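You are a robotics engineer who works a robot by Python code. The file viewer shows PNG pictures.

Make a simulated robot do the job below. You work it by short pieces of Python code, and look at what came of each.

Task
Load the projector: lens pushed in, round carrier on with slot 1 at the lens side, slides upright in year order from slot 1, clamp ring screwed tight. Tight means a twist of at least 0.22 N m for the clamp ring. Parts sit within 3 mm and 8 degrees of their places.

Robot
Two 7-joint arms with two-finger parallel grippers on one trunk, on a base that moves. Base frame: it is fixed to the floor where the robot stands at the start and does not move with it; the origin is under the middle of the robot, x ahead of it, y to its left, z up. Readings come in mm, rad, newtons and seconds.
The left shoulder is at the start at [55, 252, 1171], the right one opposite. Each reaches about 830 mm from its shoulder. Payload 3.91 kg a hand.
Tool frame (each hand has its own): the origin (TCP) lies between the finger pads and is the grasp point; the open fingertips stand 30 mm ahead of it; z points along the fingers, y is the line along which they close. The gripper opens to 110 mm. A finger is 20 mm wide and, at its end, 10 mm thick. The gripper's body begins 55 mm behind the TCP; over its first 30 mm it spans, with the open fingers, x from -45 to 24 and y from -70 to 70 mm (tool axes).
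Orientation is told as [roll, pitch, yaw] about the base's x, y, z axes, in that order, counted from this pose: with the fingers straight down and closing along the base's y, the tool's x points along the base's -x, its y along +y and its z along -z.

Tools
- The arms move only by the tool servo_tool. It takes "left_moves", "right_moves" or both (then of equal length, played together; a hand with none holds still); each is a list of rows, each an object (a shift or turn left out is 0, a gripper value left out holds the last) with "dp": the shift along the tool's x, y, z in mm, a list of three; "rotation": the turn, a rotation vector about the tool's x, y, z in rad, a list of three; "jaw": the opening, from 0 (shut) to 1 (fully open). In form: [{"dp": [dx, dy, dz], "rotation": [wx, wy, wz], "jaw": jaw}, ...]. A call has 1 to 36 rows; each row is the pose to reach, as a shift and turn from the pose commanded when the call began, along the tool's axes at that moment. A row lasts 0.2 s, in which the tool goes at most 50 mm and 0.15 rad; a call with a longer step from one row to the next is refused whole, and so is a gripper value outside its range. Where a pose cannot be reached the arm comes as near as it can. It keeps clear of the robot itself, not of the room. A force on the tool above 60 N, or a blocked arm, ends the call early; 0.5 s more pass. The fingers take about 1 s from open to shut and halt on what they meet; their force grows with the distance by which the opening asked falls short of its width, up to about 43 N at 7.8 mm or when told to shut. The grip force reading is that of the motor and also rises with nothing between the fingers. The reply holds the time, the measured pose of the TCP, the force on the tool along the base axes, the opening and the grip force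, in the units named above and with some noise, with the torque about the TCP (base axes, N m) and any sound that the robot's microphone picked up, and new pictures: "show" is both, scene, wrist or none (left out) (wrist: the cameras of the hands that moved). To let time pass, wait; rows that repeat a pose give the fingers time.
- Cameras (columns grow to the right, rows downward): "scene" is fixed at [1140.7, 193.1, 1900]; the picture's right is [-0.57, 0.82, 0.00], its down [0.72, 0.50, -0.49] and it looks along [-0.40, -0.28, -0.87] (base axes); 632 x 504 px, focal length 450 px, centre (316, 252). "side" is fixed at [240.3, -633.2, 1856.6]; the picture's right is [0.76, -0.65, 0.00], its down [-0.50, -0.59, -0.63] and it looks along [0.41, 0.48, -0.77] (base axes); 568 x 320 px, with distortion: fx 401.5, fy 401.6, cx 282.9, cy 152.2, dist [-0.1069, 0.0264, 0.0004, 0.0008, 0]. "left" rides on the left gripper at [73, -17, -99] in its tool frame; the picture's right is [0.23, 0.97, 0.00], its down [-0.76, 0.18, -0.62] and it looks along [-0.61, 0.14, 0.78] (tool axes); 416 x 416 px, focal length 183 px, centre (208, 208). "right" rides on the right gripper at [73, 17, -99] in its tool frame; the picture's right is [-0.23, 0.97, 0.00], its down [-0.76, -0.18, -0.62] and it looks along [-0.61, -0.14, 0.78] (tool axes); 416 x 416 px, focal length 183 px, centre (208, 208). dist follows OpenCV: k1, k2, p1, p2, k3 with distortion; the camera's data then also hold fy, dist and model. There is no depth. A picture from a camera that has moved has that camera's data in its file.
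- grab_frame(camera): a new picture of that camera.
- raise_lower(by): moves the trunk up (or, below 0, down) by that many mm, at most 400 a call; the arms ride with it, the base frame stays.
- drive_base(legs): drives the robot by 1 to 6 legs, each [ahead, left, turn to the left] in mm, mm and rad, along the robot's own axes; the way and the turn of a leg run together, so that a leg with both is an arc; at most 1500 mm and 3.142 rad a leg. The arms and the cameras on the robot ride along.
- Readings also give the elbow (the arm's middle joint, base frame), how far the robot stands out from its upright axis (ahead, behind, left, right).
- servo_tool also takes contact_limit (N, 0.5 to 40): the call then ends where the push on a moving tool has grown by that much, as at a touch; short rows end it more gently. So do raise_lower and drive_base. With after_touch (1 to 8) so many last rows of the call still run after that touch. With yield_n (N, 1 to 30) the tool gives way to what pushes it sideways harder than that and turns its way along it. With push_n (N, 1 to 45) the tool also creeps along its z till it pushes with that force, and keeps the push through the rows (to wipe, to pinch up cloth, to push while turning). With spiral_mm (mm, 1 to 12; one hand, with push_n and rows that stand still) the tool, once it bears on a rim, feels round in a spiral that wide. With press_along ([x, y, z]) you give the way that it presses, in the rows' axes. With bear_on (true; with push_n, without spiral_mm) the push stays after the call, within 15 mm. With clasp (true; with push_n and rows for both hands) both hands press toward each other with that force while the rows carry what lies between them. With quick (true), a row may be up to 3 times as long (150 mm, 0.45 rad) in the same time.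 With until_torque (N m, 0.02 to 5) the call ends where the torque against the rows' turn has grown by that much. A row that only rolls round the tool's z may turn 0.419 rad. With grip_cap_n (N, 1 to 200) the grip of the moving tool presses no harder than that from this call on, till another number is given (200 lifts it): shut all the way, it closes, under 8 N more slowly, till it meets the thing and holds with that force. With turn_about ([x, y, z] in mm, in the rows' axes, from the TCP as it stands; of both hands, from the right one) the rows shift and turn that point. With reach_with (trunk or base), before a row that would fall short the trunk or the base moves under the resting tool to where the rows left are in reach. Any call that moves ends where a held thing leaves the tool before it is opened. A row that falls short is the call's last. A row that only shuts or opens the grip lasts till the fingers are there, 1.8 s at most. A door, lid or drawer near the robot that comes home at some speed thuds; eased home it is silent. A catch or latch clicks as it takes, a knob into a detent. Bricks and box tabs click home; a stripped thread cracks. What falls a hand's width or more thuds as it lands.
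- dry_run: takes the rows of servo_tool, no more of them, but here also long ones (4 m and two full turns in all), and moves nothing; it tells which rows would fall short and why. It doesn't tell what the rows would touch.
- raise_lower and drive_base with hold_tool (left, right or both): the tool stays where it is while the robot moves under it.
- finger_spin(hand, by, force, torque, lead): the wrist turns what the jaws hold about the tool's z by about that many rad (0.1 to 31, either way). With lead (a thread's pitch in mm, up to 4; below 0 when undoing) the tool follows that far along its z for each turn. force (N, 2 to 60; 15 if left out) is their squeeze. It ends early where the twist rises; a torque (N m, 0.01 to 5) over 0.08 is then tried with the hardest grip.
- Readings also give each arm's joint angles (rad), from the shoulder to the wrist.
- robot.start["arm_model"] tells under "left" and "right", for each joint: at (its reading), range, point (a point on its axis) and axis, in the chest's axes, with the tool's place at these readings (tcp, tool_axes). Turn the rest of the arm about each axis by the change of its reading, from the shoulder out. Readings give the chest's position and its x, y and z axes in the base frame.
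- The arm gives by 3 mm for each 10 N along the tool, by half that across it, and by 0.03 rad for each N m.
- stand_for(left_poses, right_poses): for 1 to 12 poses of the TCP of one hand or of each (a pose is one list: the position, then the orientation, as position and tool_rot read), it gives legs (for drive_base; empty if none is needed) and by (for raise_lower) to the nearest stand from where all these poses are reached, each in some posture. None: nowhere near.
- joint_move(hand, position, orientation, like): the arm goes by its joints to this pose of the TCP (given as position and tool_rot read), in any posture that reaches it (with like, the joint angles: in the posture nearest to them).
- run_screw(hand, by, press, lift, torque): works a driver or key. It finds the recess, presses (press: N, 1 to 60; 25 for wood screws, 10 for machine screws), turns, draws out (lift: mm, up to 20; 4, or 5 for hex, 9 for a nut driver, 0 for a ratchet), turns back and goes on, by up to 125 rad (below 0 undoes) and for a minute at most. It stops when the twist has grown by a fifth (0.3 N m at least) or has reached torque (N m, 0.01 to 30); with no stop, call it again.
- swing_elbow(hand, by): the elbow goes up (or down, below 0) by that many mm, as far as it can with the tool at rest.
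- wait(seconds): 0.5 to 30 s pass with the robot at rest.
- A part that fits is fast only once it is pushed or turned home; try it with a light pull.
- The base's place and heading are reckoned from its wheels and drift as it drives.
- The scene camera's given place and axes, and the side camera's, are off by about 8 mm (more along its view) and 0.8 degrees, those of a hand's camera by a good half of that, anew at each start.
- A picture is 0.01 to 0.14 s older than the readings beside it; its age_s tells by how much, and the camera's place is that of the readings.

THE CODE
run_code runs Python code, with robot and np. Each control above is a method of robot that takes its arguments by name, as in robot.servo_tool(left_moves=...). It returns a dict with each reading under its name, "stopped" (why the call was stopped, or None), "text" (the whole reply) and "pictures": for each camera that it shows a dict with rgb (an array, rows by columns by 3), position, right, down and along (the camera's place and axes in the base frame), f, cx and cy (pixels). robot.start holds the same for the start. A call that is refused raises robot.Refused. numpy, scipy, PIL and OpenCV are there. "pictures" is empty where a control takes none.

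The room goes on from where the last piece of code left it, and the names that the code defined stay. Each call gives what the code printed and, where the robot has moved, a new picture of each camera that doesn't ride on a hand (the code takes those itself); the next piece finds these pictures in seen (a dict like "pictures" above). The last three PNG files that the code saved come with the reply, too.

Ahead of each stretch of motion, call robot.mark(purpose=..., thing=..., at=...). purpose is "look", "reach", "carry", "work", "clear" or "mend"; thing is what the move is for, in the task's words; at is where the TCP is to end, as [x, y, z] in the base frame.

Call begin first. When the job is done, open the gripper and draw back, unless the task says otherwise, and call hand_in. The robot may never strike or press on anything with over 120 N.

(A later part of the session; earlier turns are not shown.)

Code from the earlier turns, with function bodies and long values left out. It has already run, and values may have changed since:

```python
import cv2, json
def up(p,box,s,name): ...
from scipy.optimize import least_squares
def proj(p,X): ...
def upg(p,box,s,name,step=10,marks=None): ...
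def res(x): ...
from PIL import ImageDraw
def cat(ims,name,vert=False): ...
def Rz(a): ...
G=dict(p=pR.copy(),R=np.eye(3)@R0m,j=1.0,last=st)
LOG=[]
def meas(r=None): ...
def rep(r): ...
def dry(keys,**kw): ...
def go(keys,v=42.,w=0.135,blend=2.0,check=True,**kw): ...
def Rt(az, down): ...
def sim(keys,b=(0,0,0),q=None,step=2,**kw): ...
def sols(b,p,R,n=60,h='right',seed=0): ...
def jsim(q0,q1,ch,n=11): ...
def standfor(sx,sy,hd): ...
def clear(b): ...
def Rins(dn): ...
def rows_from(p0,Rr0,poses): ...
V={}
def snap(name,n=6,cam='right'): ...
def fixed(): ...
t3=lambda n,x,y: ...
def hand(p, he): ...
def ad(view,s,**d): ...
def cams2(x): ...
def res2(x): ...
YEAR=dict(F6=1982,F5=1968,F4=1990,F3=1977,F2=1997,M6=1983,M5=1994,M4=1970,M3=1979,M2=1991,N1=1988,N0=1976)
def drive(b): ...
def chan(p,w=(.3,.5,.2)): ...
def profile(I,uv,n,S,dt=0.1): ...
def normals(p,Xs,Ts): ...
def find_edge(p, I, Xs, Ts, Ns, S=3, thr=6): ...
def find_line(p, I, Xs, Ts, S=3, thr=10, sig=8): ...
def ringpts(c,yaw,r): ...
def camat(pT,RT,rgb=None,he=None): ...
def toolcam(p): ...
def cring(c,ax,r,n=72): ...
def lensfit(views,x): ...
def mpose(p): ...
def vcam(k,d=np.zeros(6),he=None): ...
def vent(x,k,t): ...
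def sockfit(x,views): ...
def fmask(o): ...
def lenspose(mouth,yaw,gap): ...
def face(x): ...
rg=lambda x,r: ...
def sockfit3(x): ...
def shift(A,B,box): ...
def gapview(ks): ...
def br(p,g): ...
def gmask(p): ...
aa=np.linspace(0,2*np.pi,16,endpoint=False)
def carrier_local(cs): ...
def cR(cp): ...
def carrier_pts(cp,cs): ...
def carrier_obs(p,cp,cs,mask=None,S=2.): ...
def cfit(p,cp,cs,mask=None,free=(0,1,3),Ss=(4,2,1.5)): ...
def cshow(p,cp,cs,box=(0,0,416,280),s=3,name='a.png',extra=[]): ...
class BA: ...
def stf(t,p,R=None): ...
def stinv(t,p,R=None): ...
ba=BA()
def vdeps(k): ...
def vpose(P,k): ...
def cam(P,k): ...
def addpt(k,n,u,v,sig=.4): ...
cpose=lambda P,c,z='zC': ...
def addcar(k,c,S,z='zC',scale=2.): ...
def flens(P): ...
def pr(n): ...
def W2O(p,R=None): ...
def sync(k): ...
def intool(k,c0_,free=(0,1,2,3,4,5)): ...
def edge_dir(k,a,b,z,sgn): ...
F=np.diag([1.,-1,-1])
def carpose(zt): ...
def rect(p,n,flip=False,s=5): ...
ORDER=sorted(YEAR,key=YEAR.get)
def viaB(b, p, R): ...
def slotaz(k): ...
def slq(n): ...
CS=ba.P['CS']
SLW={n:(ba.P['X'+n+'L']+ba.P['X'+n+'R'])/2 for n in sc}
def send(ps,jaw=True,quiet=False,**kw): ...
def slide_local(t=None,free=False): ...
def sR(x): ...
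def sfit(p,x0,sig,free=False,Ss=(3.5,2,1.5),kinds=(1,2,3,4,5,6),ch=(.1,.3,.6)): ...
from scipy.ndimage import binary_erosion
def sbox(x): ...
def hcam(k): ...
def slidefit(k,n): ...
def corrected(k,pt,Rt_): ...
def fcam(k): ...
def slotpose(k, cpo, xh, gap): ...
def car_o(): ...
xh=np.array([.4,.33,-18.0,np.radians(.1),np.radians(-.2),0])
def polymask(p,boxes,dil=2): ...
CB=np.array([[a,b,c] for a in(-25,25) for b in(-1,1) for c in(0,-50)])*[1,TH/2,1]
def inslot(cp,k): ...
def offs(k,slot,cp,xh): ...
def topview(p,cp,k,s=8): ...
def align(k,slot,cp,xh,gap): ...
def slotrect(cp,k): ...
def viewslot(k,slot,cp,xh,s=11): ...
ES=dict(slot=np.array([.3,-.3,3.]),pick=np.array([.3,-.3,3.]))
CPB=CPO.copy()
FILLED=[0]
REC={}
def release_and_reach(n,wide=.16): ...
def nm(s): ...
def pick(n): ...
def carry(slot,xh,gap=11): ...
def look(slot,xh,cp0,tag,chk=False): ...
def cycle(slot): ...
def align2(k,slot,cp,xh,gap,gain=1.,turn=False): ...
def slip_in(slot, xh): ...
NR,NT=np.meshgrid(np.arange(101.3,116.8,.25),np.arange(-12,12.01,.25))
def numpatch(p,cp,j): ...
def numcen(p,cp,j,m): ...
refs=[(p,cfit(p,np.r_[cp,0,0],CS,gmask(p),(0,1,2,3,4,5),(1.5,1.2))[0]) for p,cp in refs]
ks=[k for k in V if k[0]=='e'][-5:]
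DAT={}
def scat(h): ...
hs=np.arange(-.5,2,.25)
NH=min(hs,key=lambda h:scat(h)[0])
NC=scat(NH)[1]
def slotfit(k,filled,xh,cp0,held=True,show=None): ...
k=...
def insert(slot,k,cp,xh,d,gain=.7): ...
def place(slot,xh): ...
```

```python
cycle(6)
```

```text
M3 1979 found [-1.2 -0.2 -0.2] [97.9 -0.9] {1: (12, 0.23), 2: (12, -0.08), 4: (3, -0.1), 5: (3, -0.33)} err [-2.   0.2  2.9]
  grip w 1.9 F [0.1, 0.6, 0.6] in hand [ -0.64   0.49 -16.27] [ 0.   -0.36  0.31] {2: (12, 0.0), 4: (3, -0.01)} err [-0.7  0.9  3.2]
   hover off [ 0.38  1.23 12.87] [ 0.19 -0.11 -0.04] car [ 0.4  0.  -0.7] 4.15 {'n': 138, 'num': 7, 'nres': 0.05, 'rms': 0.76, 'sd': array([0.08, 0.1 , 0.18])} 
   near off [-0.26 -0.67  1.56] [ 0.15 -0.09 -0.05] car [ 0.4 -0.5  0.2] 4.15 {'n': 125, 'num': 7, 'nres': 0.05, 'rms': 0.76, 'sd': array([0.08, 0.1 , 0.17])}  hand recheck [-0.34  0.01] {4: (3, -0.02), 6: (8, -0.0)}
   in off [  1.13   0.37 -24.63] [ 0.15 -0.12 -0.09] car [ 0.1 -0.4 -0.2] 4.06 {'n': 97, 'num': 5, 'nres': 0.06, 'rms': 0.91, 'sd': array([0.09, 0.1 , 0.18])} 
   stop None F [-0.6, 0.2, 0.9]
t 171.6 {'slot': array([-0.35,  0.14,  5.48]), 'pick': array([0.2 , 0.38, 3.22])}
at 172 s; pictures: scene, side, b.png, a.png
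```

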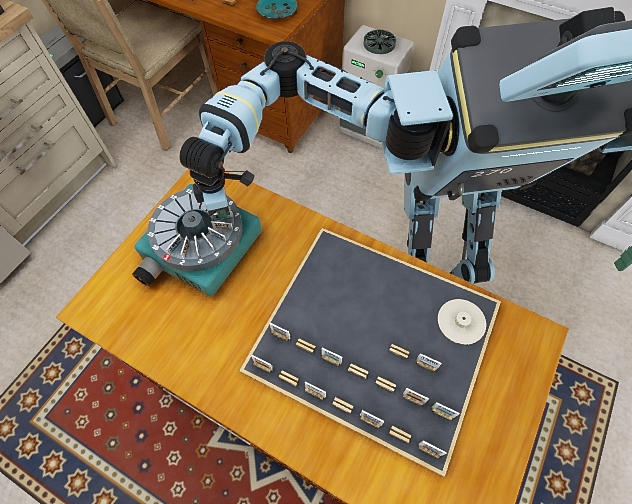

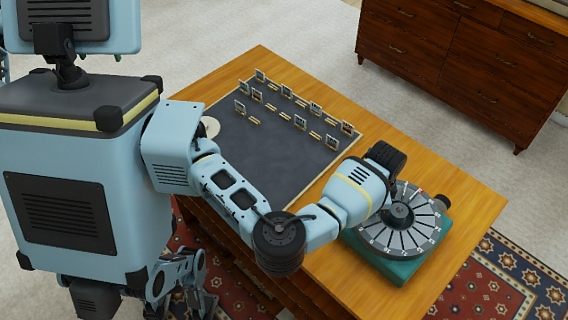

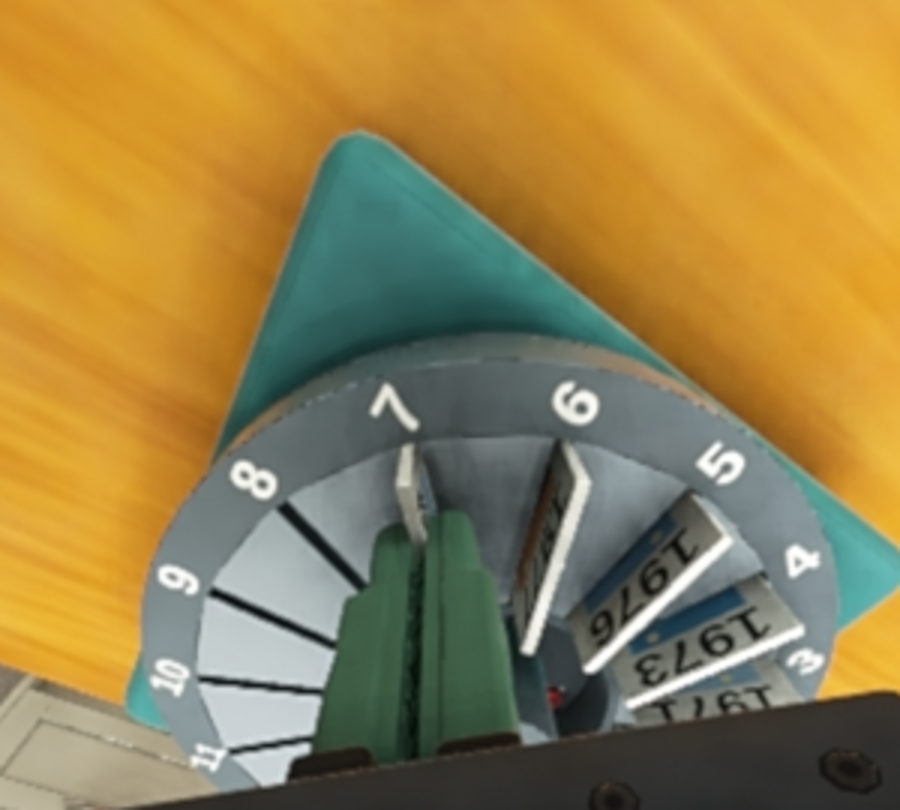

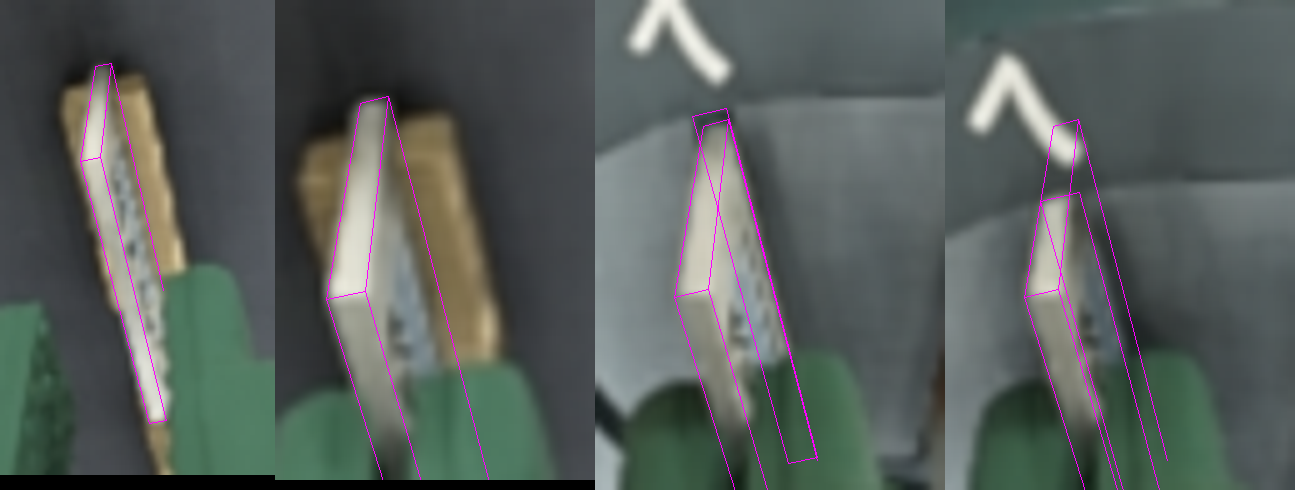

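```python
cycle(7)
```

```text
F6 1982 found [-1.  -0.6 -0. ] [97.9 -1. ] {1: (12, 0.04), 2: (12, -0.04), 4: (3, 0.05), 5: (3, -0.02)} err [ 0.9 -1.1  3.5]
  grip w 1.9 F [1.0, 1.0, 0.3] in hand [  0.53   0.39 -14.  ] [ 0.   -0.61 -0.33] {2: (12, 0.0), 4: (3, 0.01)} err [0.9 0.3 1.5]
   hover off [-1.35  2.14 10.44] [ 0.06  0.07 -0.15] car [ 0.3  0.4 -0.3] 4.14 {'n': 250, 'num': 3, 'nres': 0.1, 'rms': 0.76, 'sd': array([0.05, 0.05, 0.11])} 
   near off [ 0.49 -0.45  1.95] [ 0.03 -0.01 -0.16] car [0.2 0.7 0.2] 4.2 {'n': 238, 'num': 3, 'nres': 0.08, 'rms': 0.76, 'sd': array([0.05, 0.05, 0.11])}  hand recheck [-0.08 -0.06] {4: (3, -0.0), 6: (9, -0.0)}
   in off [ 0.55 -0.5   1.88] [ 0.04 -0.   -0.16] car [0.2 0.7 0.2] 4.19 {'n': 241, 'num': 3, 'nres': 0.08, 'rms': 0.79, 'sd': array([0.05, 0.05, 0.11])} 
   stop stopped in row 2 ( F [0.7, 0.0, -0.1]
   slip off [  0.45   0.16 -24.83] [ 0.03  0.03 -0.18] car [-0.1  0.   0.2] 4.2 {'n': 230, 'num': 3, 'nres': 0.1, 'rms': 1.14, 'sd': array([0.05, 0.05, 0.1 ])} 
   stop None F [-0.8, 0.1, 0.1]
t 187.9 {'slot': array([-0.26, -0.71,  4.96]), 'pick': array([0.68, 0.48, 2.52])}
at 188 s; pictures: scene, side, b.png, a.png
```

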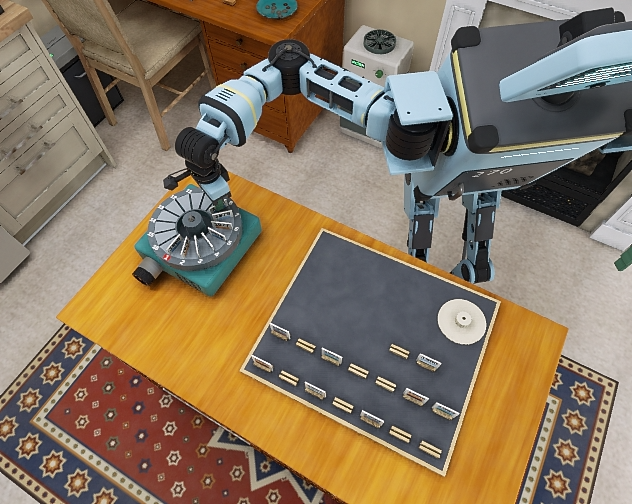

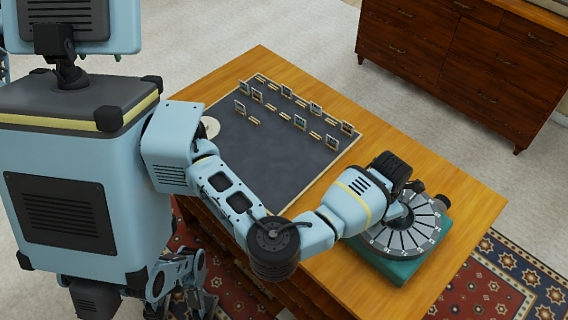

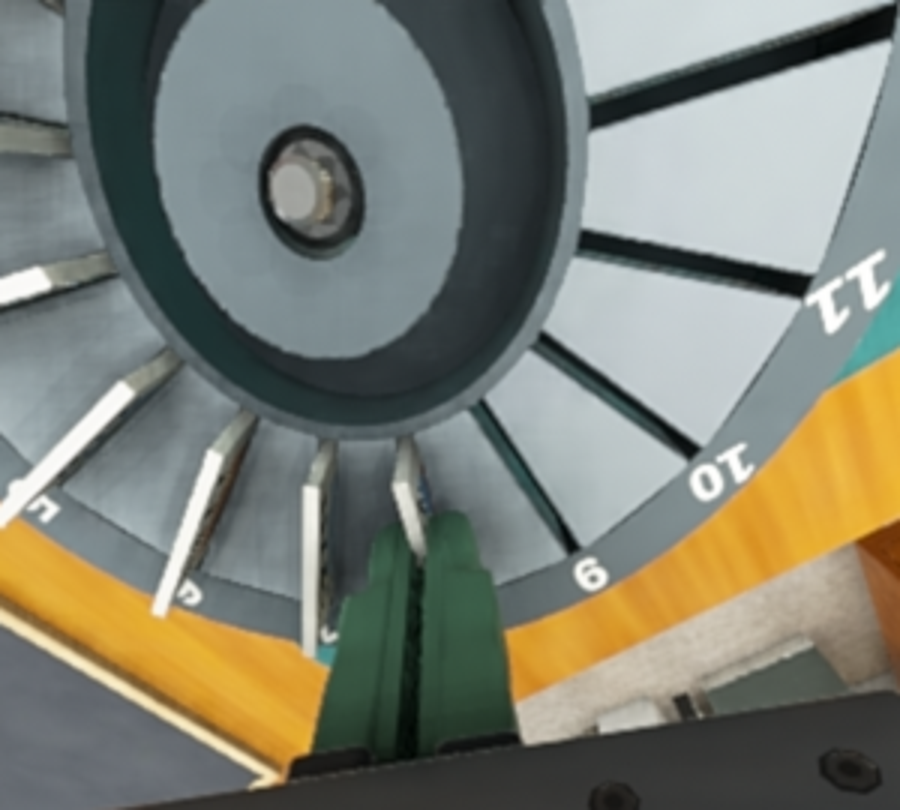

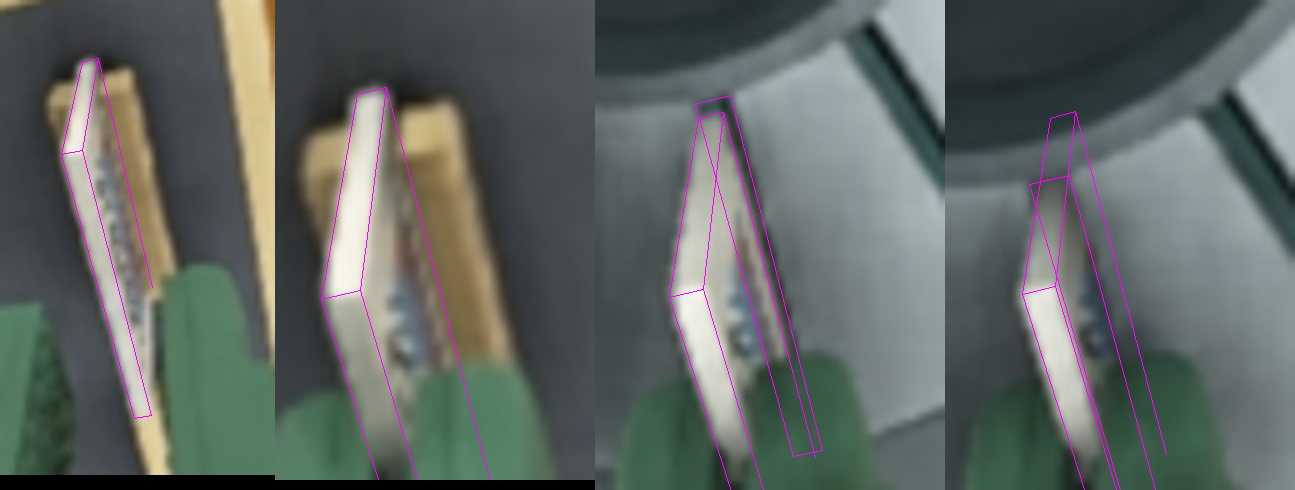

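```python
def place(slot,xh):
    xh[1]=.52;xh[4]=np.radians(-.25);dz=.5*(-16.5-xh[2]);xh[2]+=dz;xh[0]+=.29*dz
    k,cp,d,a=look(slot,xh,CPB,'hover')
    pa,Ra=align2(k,slot,cp,xh,2.7,.8,True);send([(pa+[0,0,3],Ra),(pa+[0,0,.7],Ra),(pa,Ra)],quiet=True)
    k,cp,d,a=look(slot,xh,cp,'near',True)
    if max(abs(d[0]),abs(d[1])+abs(a[0])*.44)>.9:
        pa,Ra=align2(k,slot,cp,xh,max(1.8,d[2]-1.2),.65,True);send([(pa,Ra)],quiet=True);k,cp,d,a=look(slot,xh,cp,'trim')
    REC['ims']+=viewslot(k,slot,cp,xh,7)[1:];REC['near']=k
    ES['slot']=.5*ES['slot']+.5*(mpose(V[k])[0]-G['p']-(cp-CPB)[:3])
    return insert(slot,k,cp,xh,d)
cycle(8)
```

```text
M6 1983 found [-0.5  1.1 -0.2] [98.  -1.2] {1: (12, 0.1), 2: (12, -0.06), 4: (3, -0.09), 5: (3, -0.44)} err [ 0.6 -0.7  1.4]
  grip w 1.8 F [1.0, 0.3, 0.1] in hand [ -0.74   0.71 -17.7 ] [ 0.   -1.02 -0.11] {2: (12, 0.0), 4: (3, -0.02)} err [0.7 0.2 3.1]
   hover off [-0.33 -0.63 11.32] [-0.16 -0.04  0.06] car [ 1.   0.2 -0.4] 4.27 {'n': 257, 'num': 3, 'nres': 0.09, 'rms': 0.76, 'sd': array([0.05, 0.04, 0.12])} 
   near off [-0.25  0.38  3.09] [-0.   -0.01  0.01] car [-0.3 -0.   0.3] 4.16 {'n': 247, 'num': 3, 'nres': 0.05, 'rms': 0.76, 'sd': array([0.05, 0.04, 0.11])}  hand recheck [-0.16  0.2 ] {4: (3, -0.01), 6: (9, -0.01)}
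   in off [ -0.46   0.49 -25.27] [-0.   -0.02 -0.01] car [ 0.1 -0.  -0.5] 4.17 {'n': 229, 'num': 3, 'nres': 0.09, 'rms': 1.12, 'sd': array([0.06, 0.04, 0.1 ])} 
   stop None F [-0.1, 0.2, 1.3]
t 203.1 {'slot': array([-0.1 , -0.76,  5.  ]), 'pick': array([0.78, 0.13, 2.74])}
at 203 s; pictures: scene, side, b.png, a.png
```

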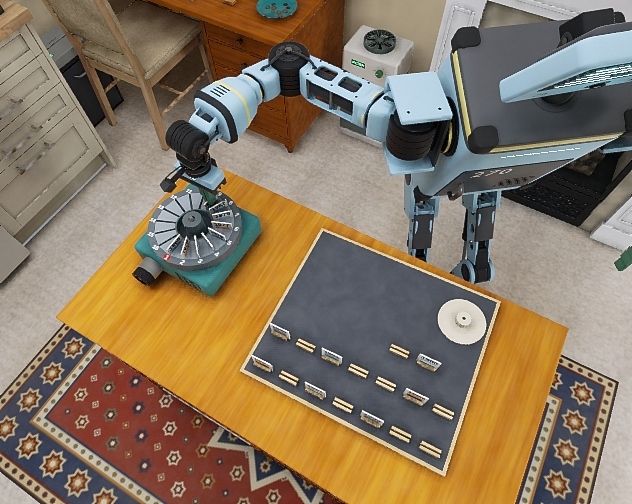

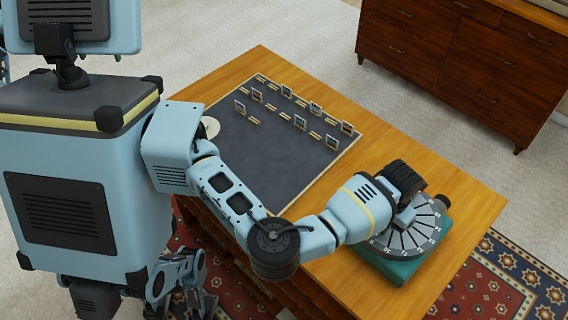

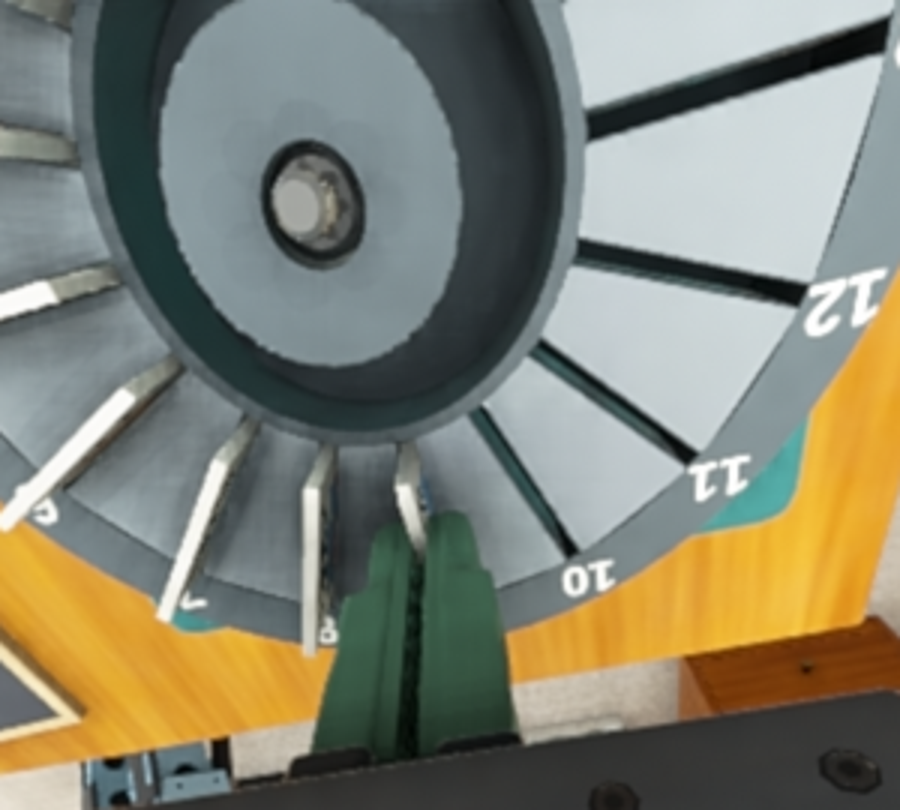

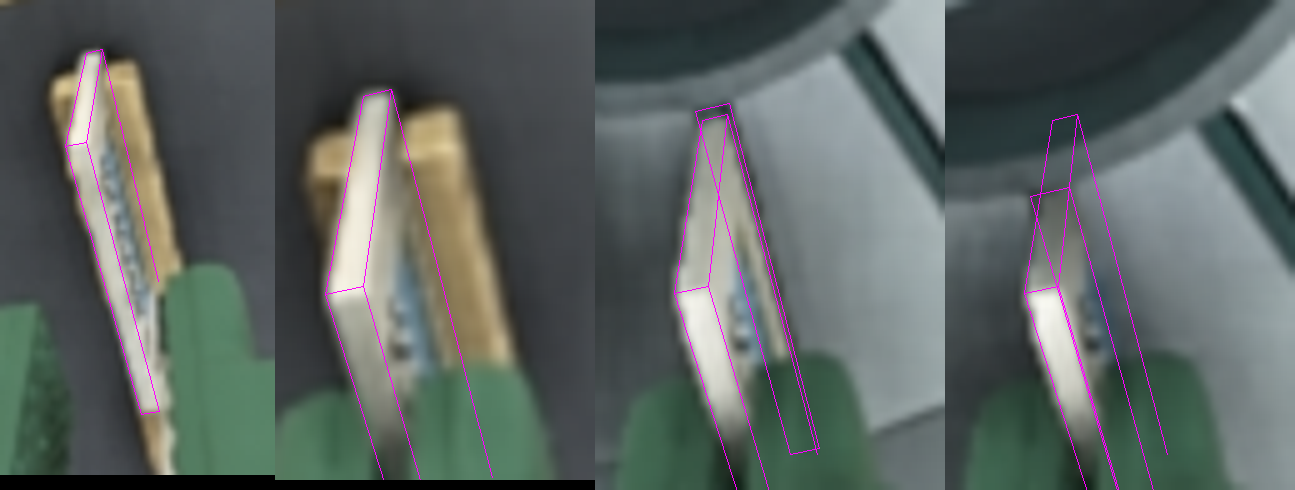

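```python
cycle(9)
```

```text
F0 1985 found [-2.7 -1.9  0. ] [98.1 -0.5] {1: (11, 0.05), 2: (12, -0.05), 3: (1, 1.4), 4: (3, -0.07), 5: (3, 0.01)} err [-1.   0.3  3.9]
t 207.6 {'slot': array([-0.1 , -0.76,  5.  ]), 'pick': array([0.78, 0.13, 2.74])}
Traceback (most recent call last):
  File "code80", line 1, in <module>
    cycle(9)
    ~~~~~^^^
  File "code69", line 67, in cycle
    release_and_reach(n);xh=pick(n);REC['xh']=xh;carry(slot,xh);k,cp=place(slot,xh)
                            ~~~~^^^
  File "code69", line 22, in pick
    assert np.linalg.norm((x[:3]-c)[:2])<4 and info.get(1,(0,))[0]>=6 and max(abs(v[1]) for v in info.values())<.9,'slide fit'
           ^^^^^^^^^^^^^^^^^^^^^^^^^^^^^^^^^^^^^^^^^^^^^^^^^^^^^^^^^^^^^^^^^^^^^^^^^^^^^^^^^^^^^^^^^^^^^^^^^^^^^^^
AssertionError: slide fit
at 208 s; pictures: scene, side, a.png
```

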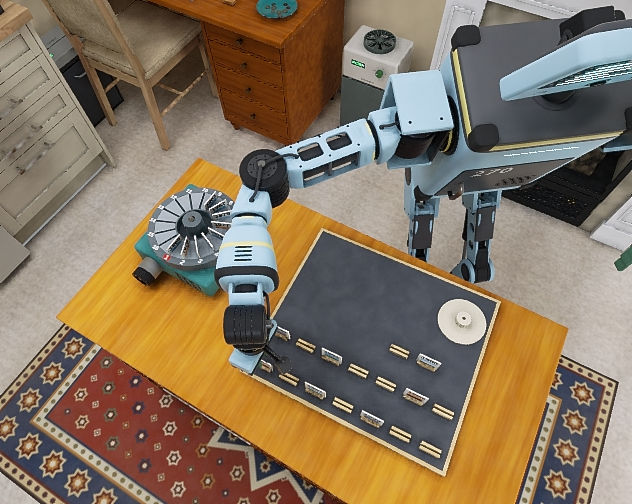

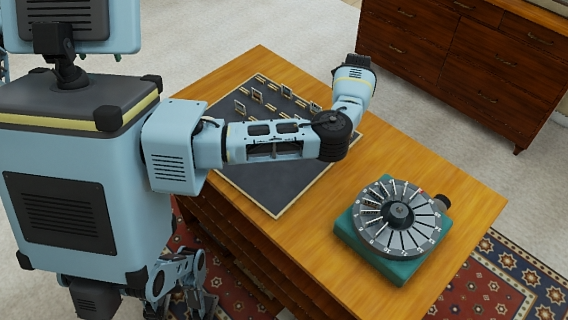

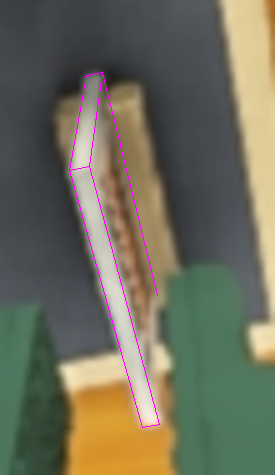

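```python
def slidefit(k,n):
    p=hcam(k);c,R=W2O(SLW[n],Rz(np.radians(98.6)))
    x,info,o=sfit(p,np.r_[c,np.arctan2(R[1,0],R[0,0]),0,0],[3,3,.3,.02,.02,.002],kinds=(1,2,4,5),Ss=(4,2.5,1.5));return x,info,o,p,c
def cycle(slot,reach=True):
    n=ORDER[slot];REC['ims']=[]
    try:
        if reach: release_and_reach(n)
        xh=pick(n);REC['xh']=xh;carry(slot,xh);k,cp=place(slot,xh)
        up(V[k],(60,0,360,270),3,'b.png')
    finally:
        if REC['ims']: cat(REC['ims'],'a.png')
        print('t',G['last']['time_s'],ES)
cycle(9,False)
```

```text
F0 1985 found [-2.7 -2.  -0. ] [98.1 -0.5] {1: (11, 0.05), 2: (12, -0.04), 4: (3, 0.04), 5: (3, -0.04)} err [-1.   0.3  3.9]
  grip w 2.1 F [0.5, 0.8, 0.1] in hand [  0.8    0.68 -15.6 ] [ 0.   -0.73 -0.1 ] {2: (12, 0.0), 4: (3, 0.0)} err [-0.3  1.3  3.5]
   hover off [-1.15 -0.63  8.73] [ 0.01 -0.33  0.04] car [-0.1  0.7  0.5] 4.15 {'n': 253, 'num': 3, 'nres': 0.04, 'rms': 0.75, 'sd': array([0.06, 0.04, 0.12])} 
   near off [ 0.97 -0.04  3.74] [ 0.06 -0.37  0.09] car [ 0.1 -0.6 -0.1] 4.2 {'n': 243, 'num': 3, 'nres': 0.06, 'rms': 0.75, 'sd': array([0.06, 0.04, 0.12])}  hand recheck [-0.05  0.16] {4: (3, -0.0), 6: (9, -0.01)}
   trim off [ 1.01 -0.08  2.55] [ 0.04 -0.31  0.09] car [-0.3  0.   0.3] 4.17 {'n': 242, 'num': 3, 'nres': 0.07, 'rms': 0.76, 'sd': array([0.06, 0.04, 0.12])} 
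   in off [ -0.5   -0.15 -25.18] [ 0.07 -0.3   0.07] car [-1.1  0.4 -0.1] 4.12 {'n': 228, 'num': 3, 'nres': 0.17, 'rms': 1.14, 'sd': array([0.06, 0.04, 0.1 ])} 
   stop None F [0.0, -0.1, 0.0]
t 216.4 {'slot': array([-0.29, -0.7 ,  4.59]), 'pick': array([0.87, 0.99, 3.05])}
at 216 s; pictures: scene, side, b.png, a.png
```

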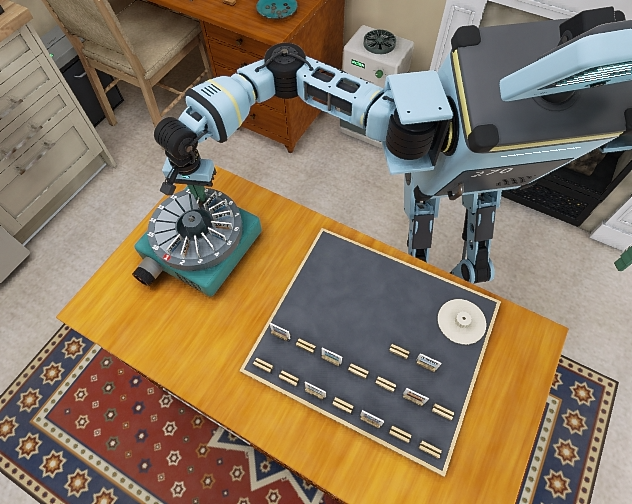

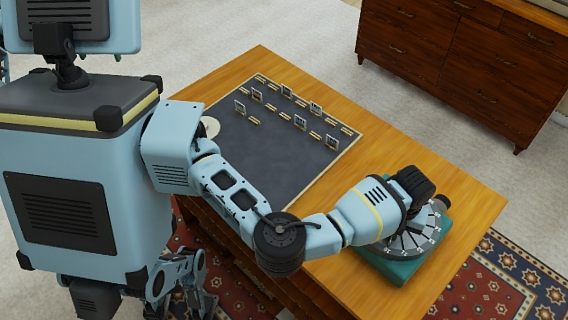

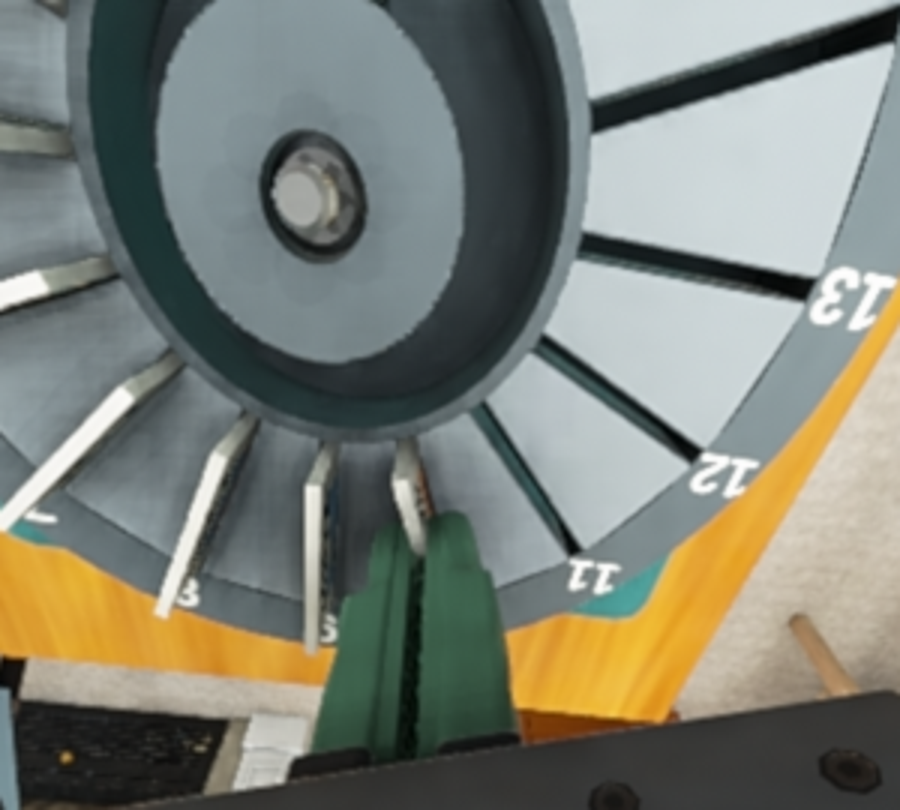

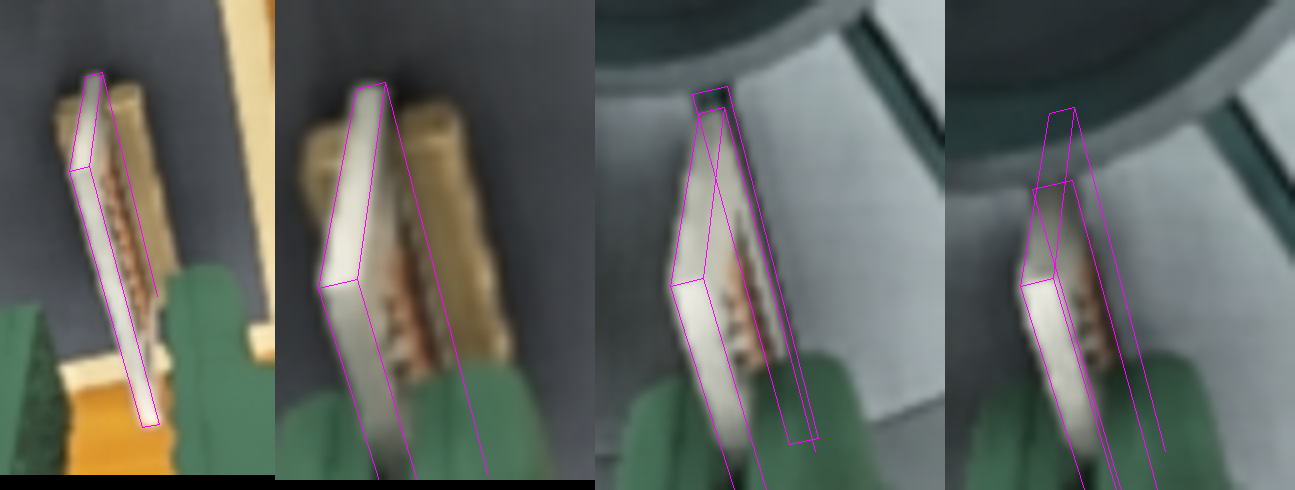

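```python
cycle(10)
```

```text
N1 1988 found [-1.4  0.2  0.1] [97.9 -0.8] {1: (12, 0.06), 2: (12, -0.06), 4: (3, 0.18), 5: (3, 0.09)} err [0.8 0.3 3.5]
  grip w 2.0 F [0.1, 0.0, -0.5] in hand [  0.01   0.6  -15.67] [ 0.   -0.46  0.16] {2: (12, 0.01), 4: (3, -0.01)} err [0.6 0.1 3.2]
   hover off [-0.03  0.4  10.14] [-0.01 -0.24  0.14] car [-0.3 -0.2 -0.5] 4.21 {'n': 252, 'num': 3, 'nres': 0.05, 'rms': 0.75, 'sd': array([0.06, 0.04, 0.12])} 
   near off [-1.12 -0.3   3.5 ] [-0.05 -0.3   0.23] car [-0.9  0.4  0.1] 4.19 {'n': 248, 'num': 3, 'nres': 0.08, 'rms': 0.76, 'sd': array([0.06, 0.04, 0.11])}  hand recheck [-0.44 -0.01] {4: (3, -0.02), 6: (8, 0.0)}
   trim off [-0.6   0.43  2.54] [-0.05 -0.26  0.19] car [-0.2 -0.1  0.5] 4.14 {'n': 247, 'num': 3, 'nres': 0.11, 'rms': 0.75, 'sd': array([0.06, 0.04, 0.11])} 
   in off [  0.62  -0.33 -25.54] [-0.01 -0.24  0.14] car [-0.1 -0.   0.2] 4.09 {'n': 227, 'num': 3, 'nres': 0.17, 'rms': 1.14, 'sd': array([0.06, 0.04, 0.1 ])} 
   stop None F [0.0, 0.6, -0.3]
t 231.1 {'slot': array([ 0.64, -0.39,  4.84]), 'pick': array([1.04, 0.6 , 3.1 ])}
at 231 s; pictures: scene, side, b.png, a.png
```

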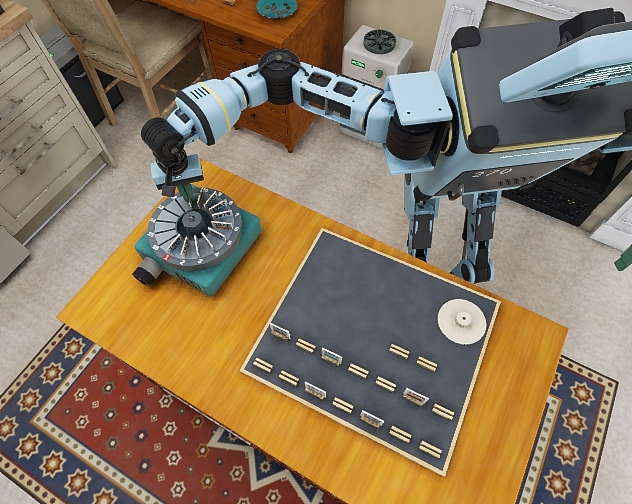

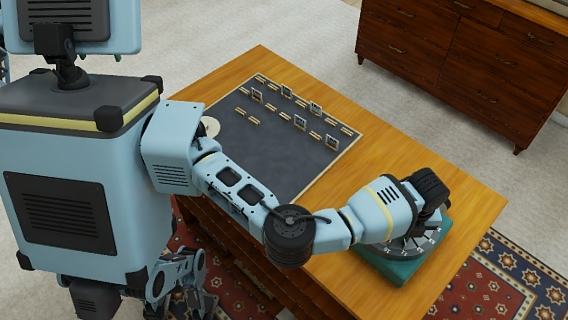

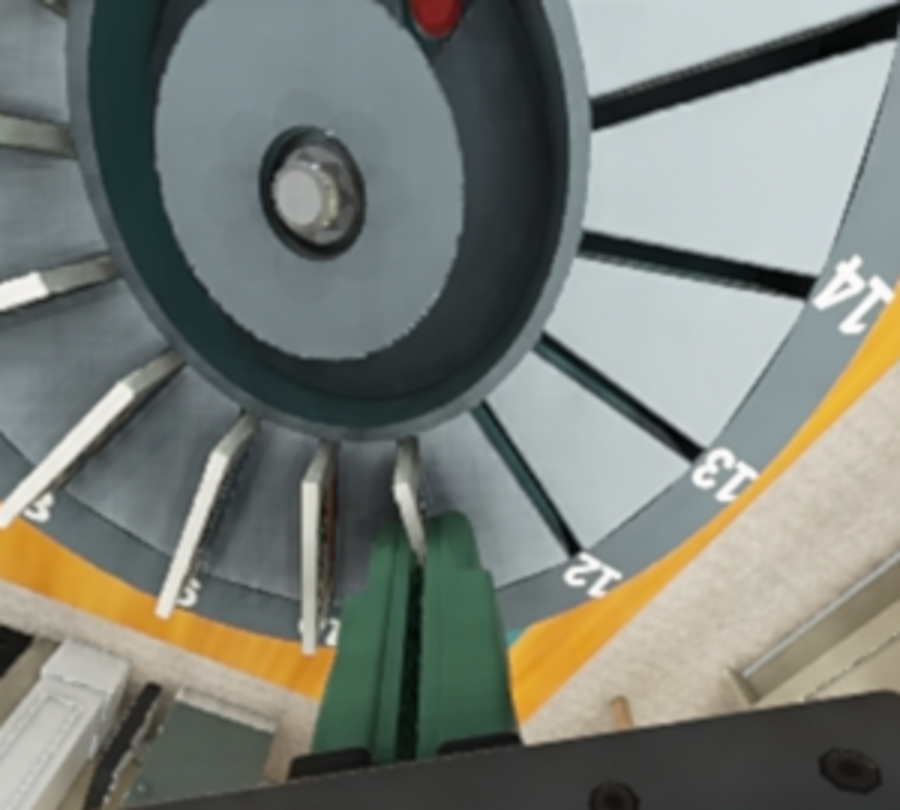

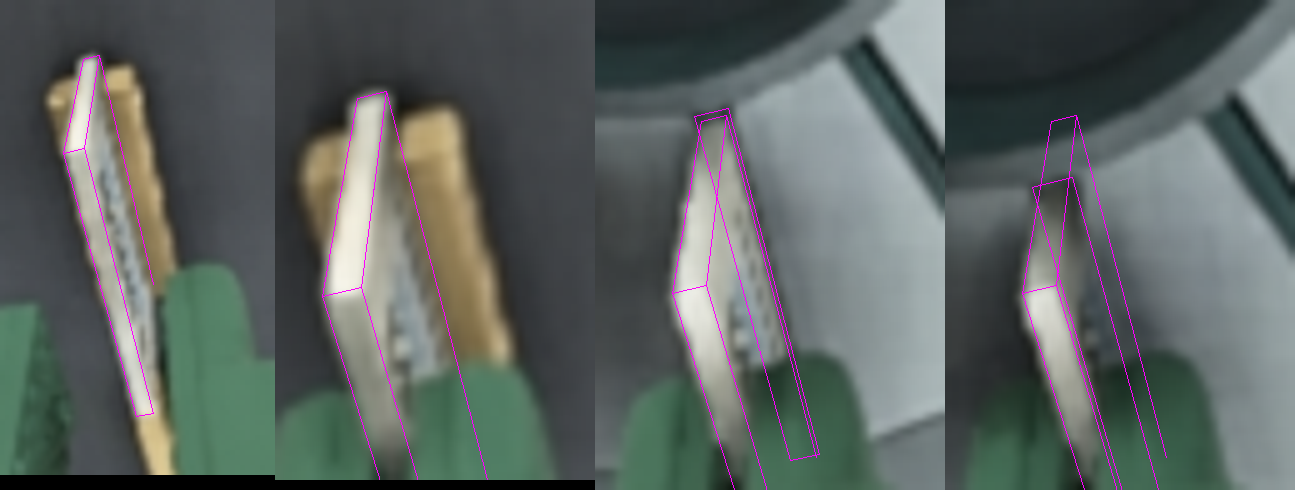

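```python
cycle(11)
```

```text
F4 1990 found [-1.   0.2 -0.1] [97.8 -0.8] {1: (12, 0.21), 2: (12, -0.09), 4: (3, 0.01), 5: (3, -0.24)} err [-1.4 -1.1  4.5]
  grip w 2.0 F [0.2, 0.0, 0.9] in hand [ -0.07   0.48 -15.15] [ 0.   -0.34 -0.2 ] {2: (12, -0.0), 4: (3, -0.0)} err [ 0.3 -1.4  3.6]
   hover off [0.55 0.67 9.01] [-0.11 -0.19  0.13] car [-0.1 -0.5  0.1] 4.13 {'n': 246, 'num': 3, 'nres': 0.07, 'rms': 0.76, 'sd': array([0.05, 0.05, 0.12])} 
   near off [-0.15 -0.39  3.26] [-0.23 -0.25  0.23] car [-0.   0.1 -0.6] 4.19 {'n': 246, 'num': 3, 'nres': 0.08, 'rms': 0.76, 'sd': array([0.05, 0.05, 0.12])}  hand recheck [-0.36 -0.01] {4: (3, -0.02), 6: (8, 0.0)}
   in off [ -0.48  -0.31 -24.33] [-0.19 -0.23  0.12] car [-0.  -0.5 -0.2] 4.21 {'n': 230, 'num': 3, 'nres': 0.08, 'rms': 1.14, 'sd': array([0.05, 0.05, 0.1 ])} 
   stop None F [0.5, -0.3, -0.5]
t 246.0 {'slot': array([ 0.98, -0.46,  4.41]), 'pick': array([ 0.92, -0.24,  3.3 ])}
at 246 s; pictures: scene, side, b.png, a.png
```

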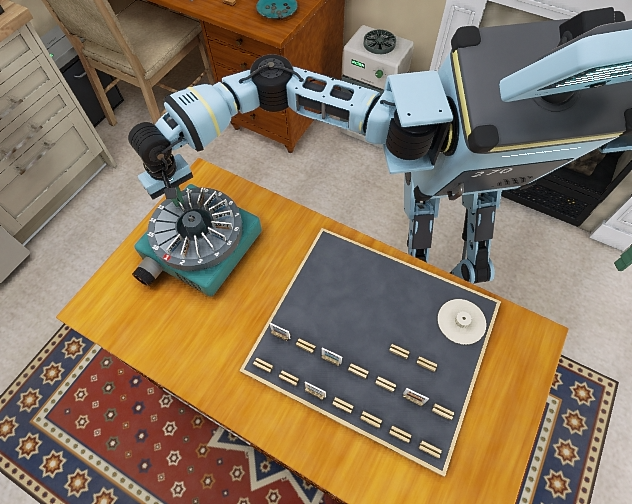

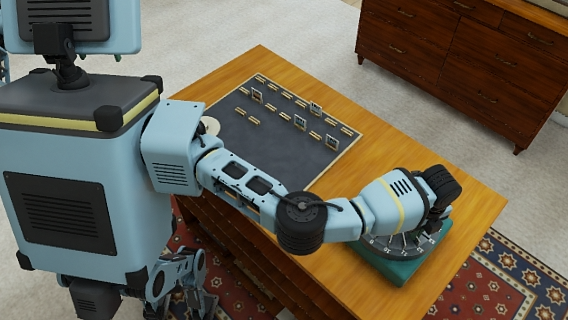

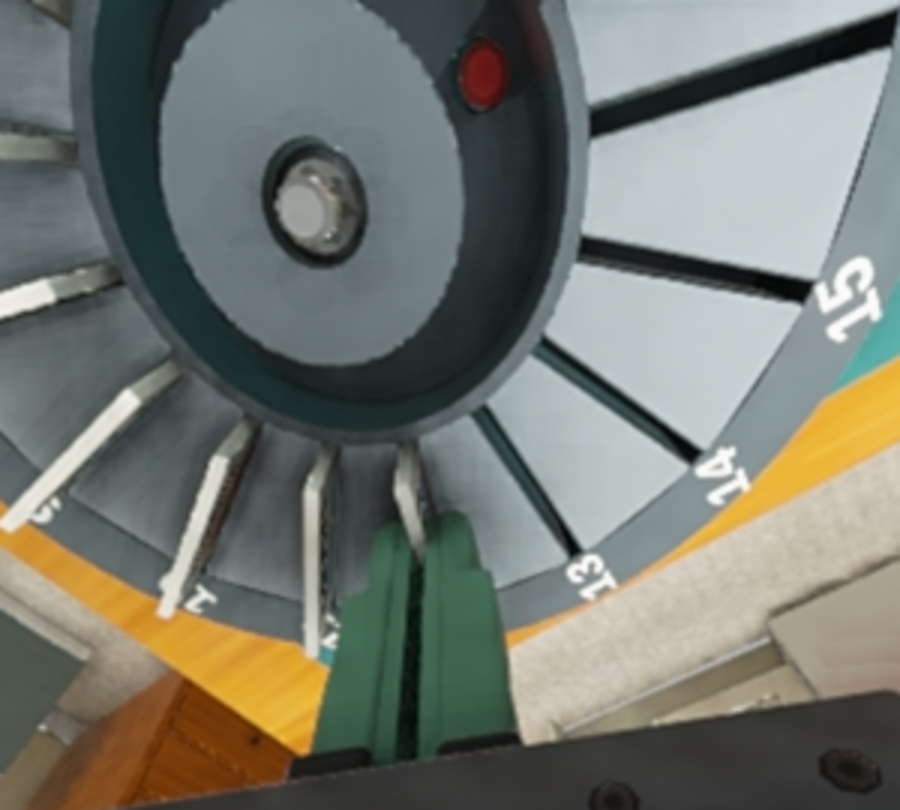

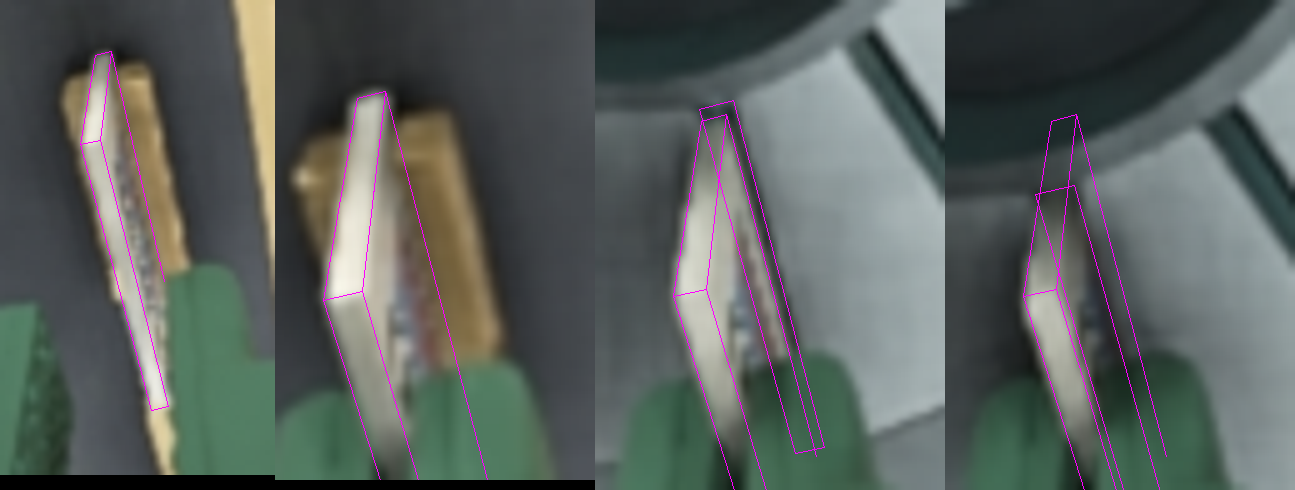

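```python
CPB[3]=np.radians(4.17);cycle(12)
```

```text
M2 1991 found [-1.7 -0.6 -0. ] [97.6 -0.6] {1: (12, 0.21), 2: (12, -0.07), 4: (3, 0.06), 5: (3, -0.06)} err [-2.7 -2.5  3.8]
  grip w 2.2 F [-1.8, 0.3, 0.9] in hand [  0.01   0.54 -15.76] [ 0.   -0.16  0.13] {2: (12, 0.0), 4: (3, -0.0)} err [-1.2 -1.1  3.6]
   hover off [-0.12  0.01 11.05] [ 0.31 -0.27  0.05] car [-0.  -0.9 -0.6] 4.08 {'n': 237, 'num': 3, 'nres': 0.12, 'rms': 0.76, 'sd': array([0.05, 0.06, 0.12])} 
   near off [-0.34  0.66  1.94] [ 0.29 -0.22  0.06] car [-0.8 -0.5 -0.3] 4.08 {'n': 228, 'num': 3, 'nres': 0.09, 'rms': 0.76, 'sd': array([0.05, 0.06, 0.11])}  hand recheck [-0.49  0.29] {4: (3, -0.02), 6: (8, -0.02)}
   in off [-0.04 -0.46 -8.05] [ 0.34 -0.3  -0.04] car [-0.1 -0.9 -0.1] 4.04 {'n': 218, 'num': 3, 'nres': 0.09, 'rms': 0.76, 'sd': array([0.05, 0.06, 0.11])} 
   stop stopped in row 6 ( F [0.7, 0.2, -0.2]
t 259.0 {'slot': array([ 1.35, -0.07,  4.2 ]), 'pick': array([ 0.41, -0.47,  3.42])}
Traceback (most recent call last):
  File "code84", line 1, in <module>
    CPB[3]=np.radians(4.17);cycle(12)
                            ~~~~~^^^^
  File "code81", line 9, in cycle
    xh=pick(n);REC['xh']=xh;carry(slot,xh);k,cp=place(slot,xh)
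                                                ~~~~~^^^^^^^^^
  File "code79", line 11, in place
    return insert(slot,k,cp,xh,d)
  File "code76", line 53, in insert
    assert d[2]<-23,'not seated'
           ^^^^^^^^
AssertionError: not seated
at 259 s; pictures: scene, side, a.png
```

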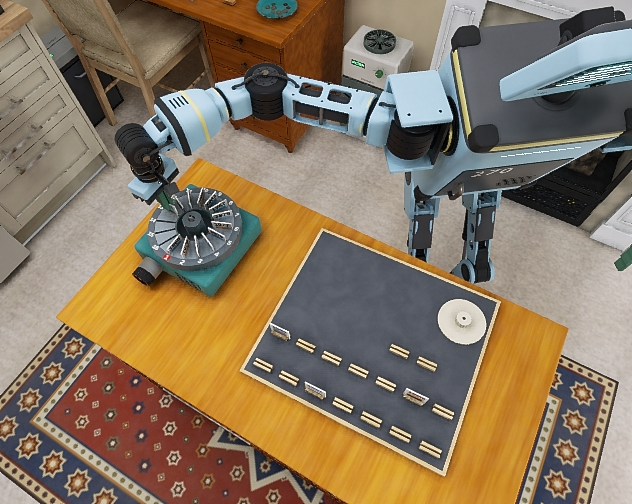

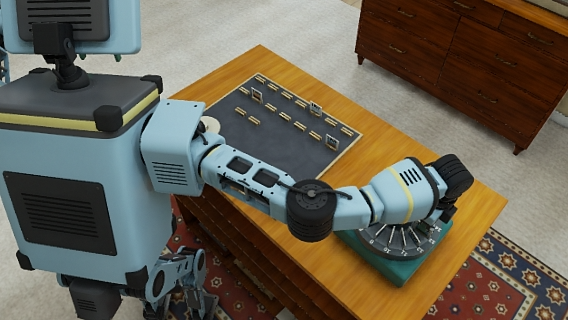

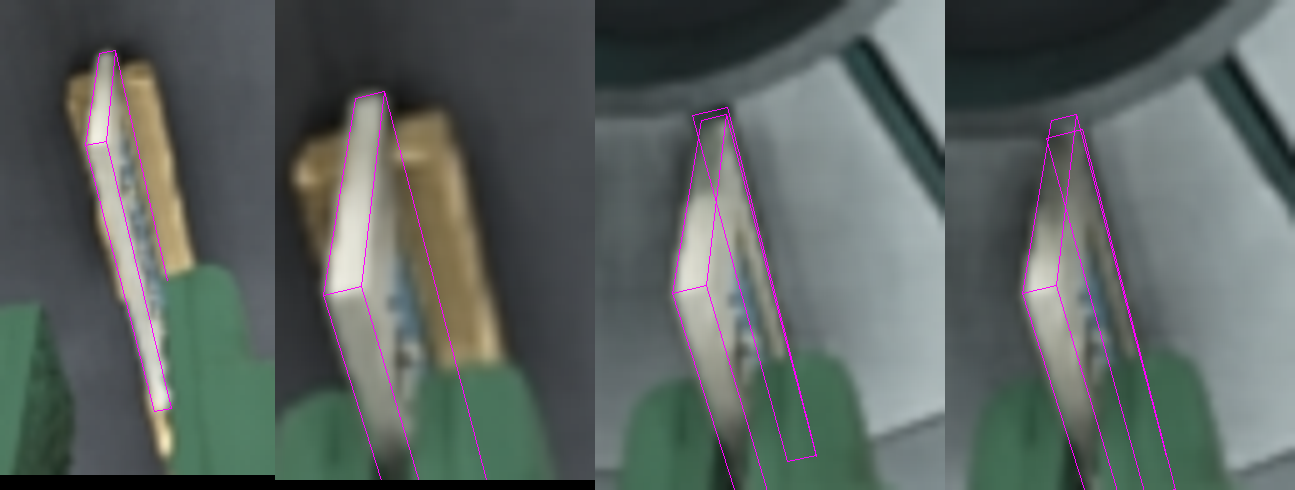

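```python
def finish(slot,xh):
    k,cp,d=REC['last'];ez=(mpose(V[k])[0]-G['p'])[2]
    pa,Ra=align2(k,slot,cp,xh,0,.6)
    zs=[z for z in (3,7,11,15,20,23.5,25) if z>-d[2]+1.5]
    r=send([(pa+[0,0,-z],Ra) for z in zs],contact_limit=4,quiet=True)
    if r['stopped']: G['p']=np.r_[pa[:2],meas()[0][2]-ez]
    k,cp,d,a=look(slot,xh,cp,'in');print('   stop',r['stopped'] and r['stopped'][:18],'F',r['right_wrist_force'])
    REC['ims']=REC['ims'][:3]+viewslot(k,slot,cp,xh,7)[1:];REC['last']=(k,cp,d);return k,cp,d
print(LOG[-1]['stopped'])
k,cp,d=finish(12,REC['xh']);cat(REC['ims'],'a.png');up(V[k],(60,0,360,270),3,'b.png')
```

```text
stopped in row 6 (right hand): the force on the tool changed by as much as was asked; the commanded pose now lies on the row's line, as far along as the tool got
   in off [  0.55  -0.49 -23.93] [ 0.29 -0.18 -0.14] car [-0.8 -0.4 -0.4] 4.01 {'n': 211, 'num': 3, 'nres': 0.15, 'rms': 0.76, 'sd': array([0.05, 0.06, 0.1 ])} 
   stop None F [2.1, -0.2, 0.5]
at 260 s; pictures: scene, side, a.png, b.png
```

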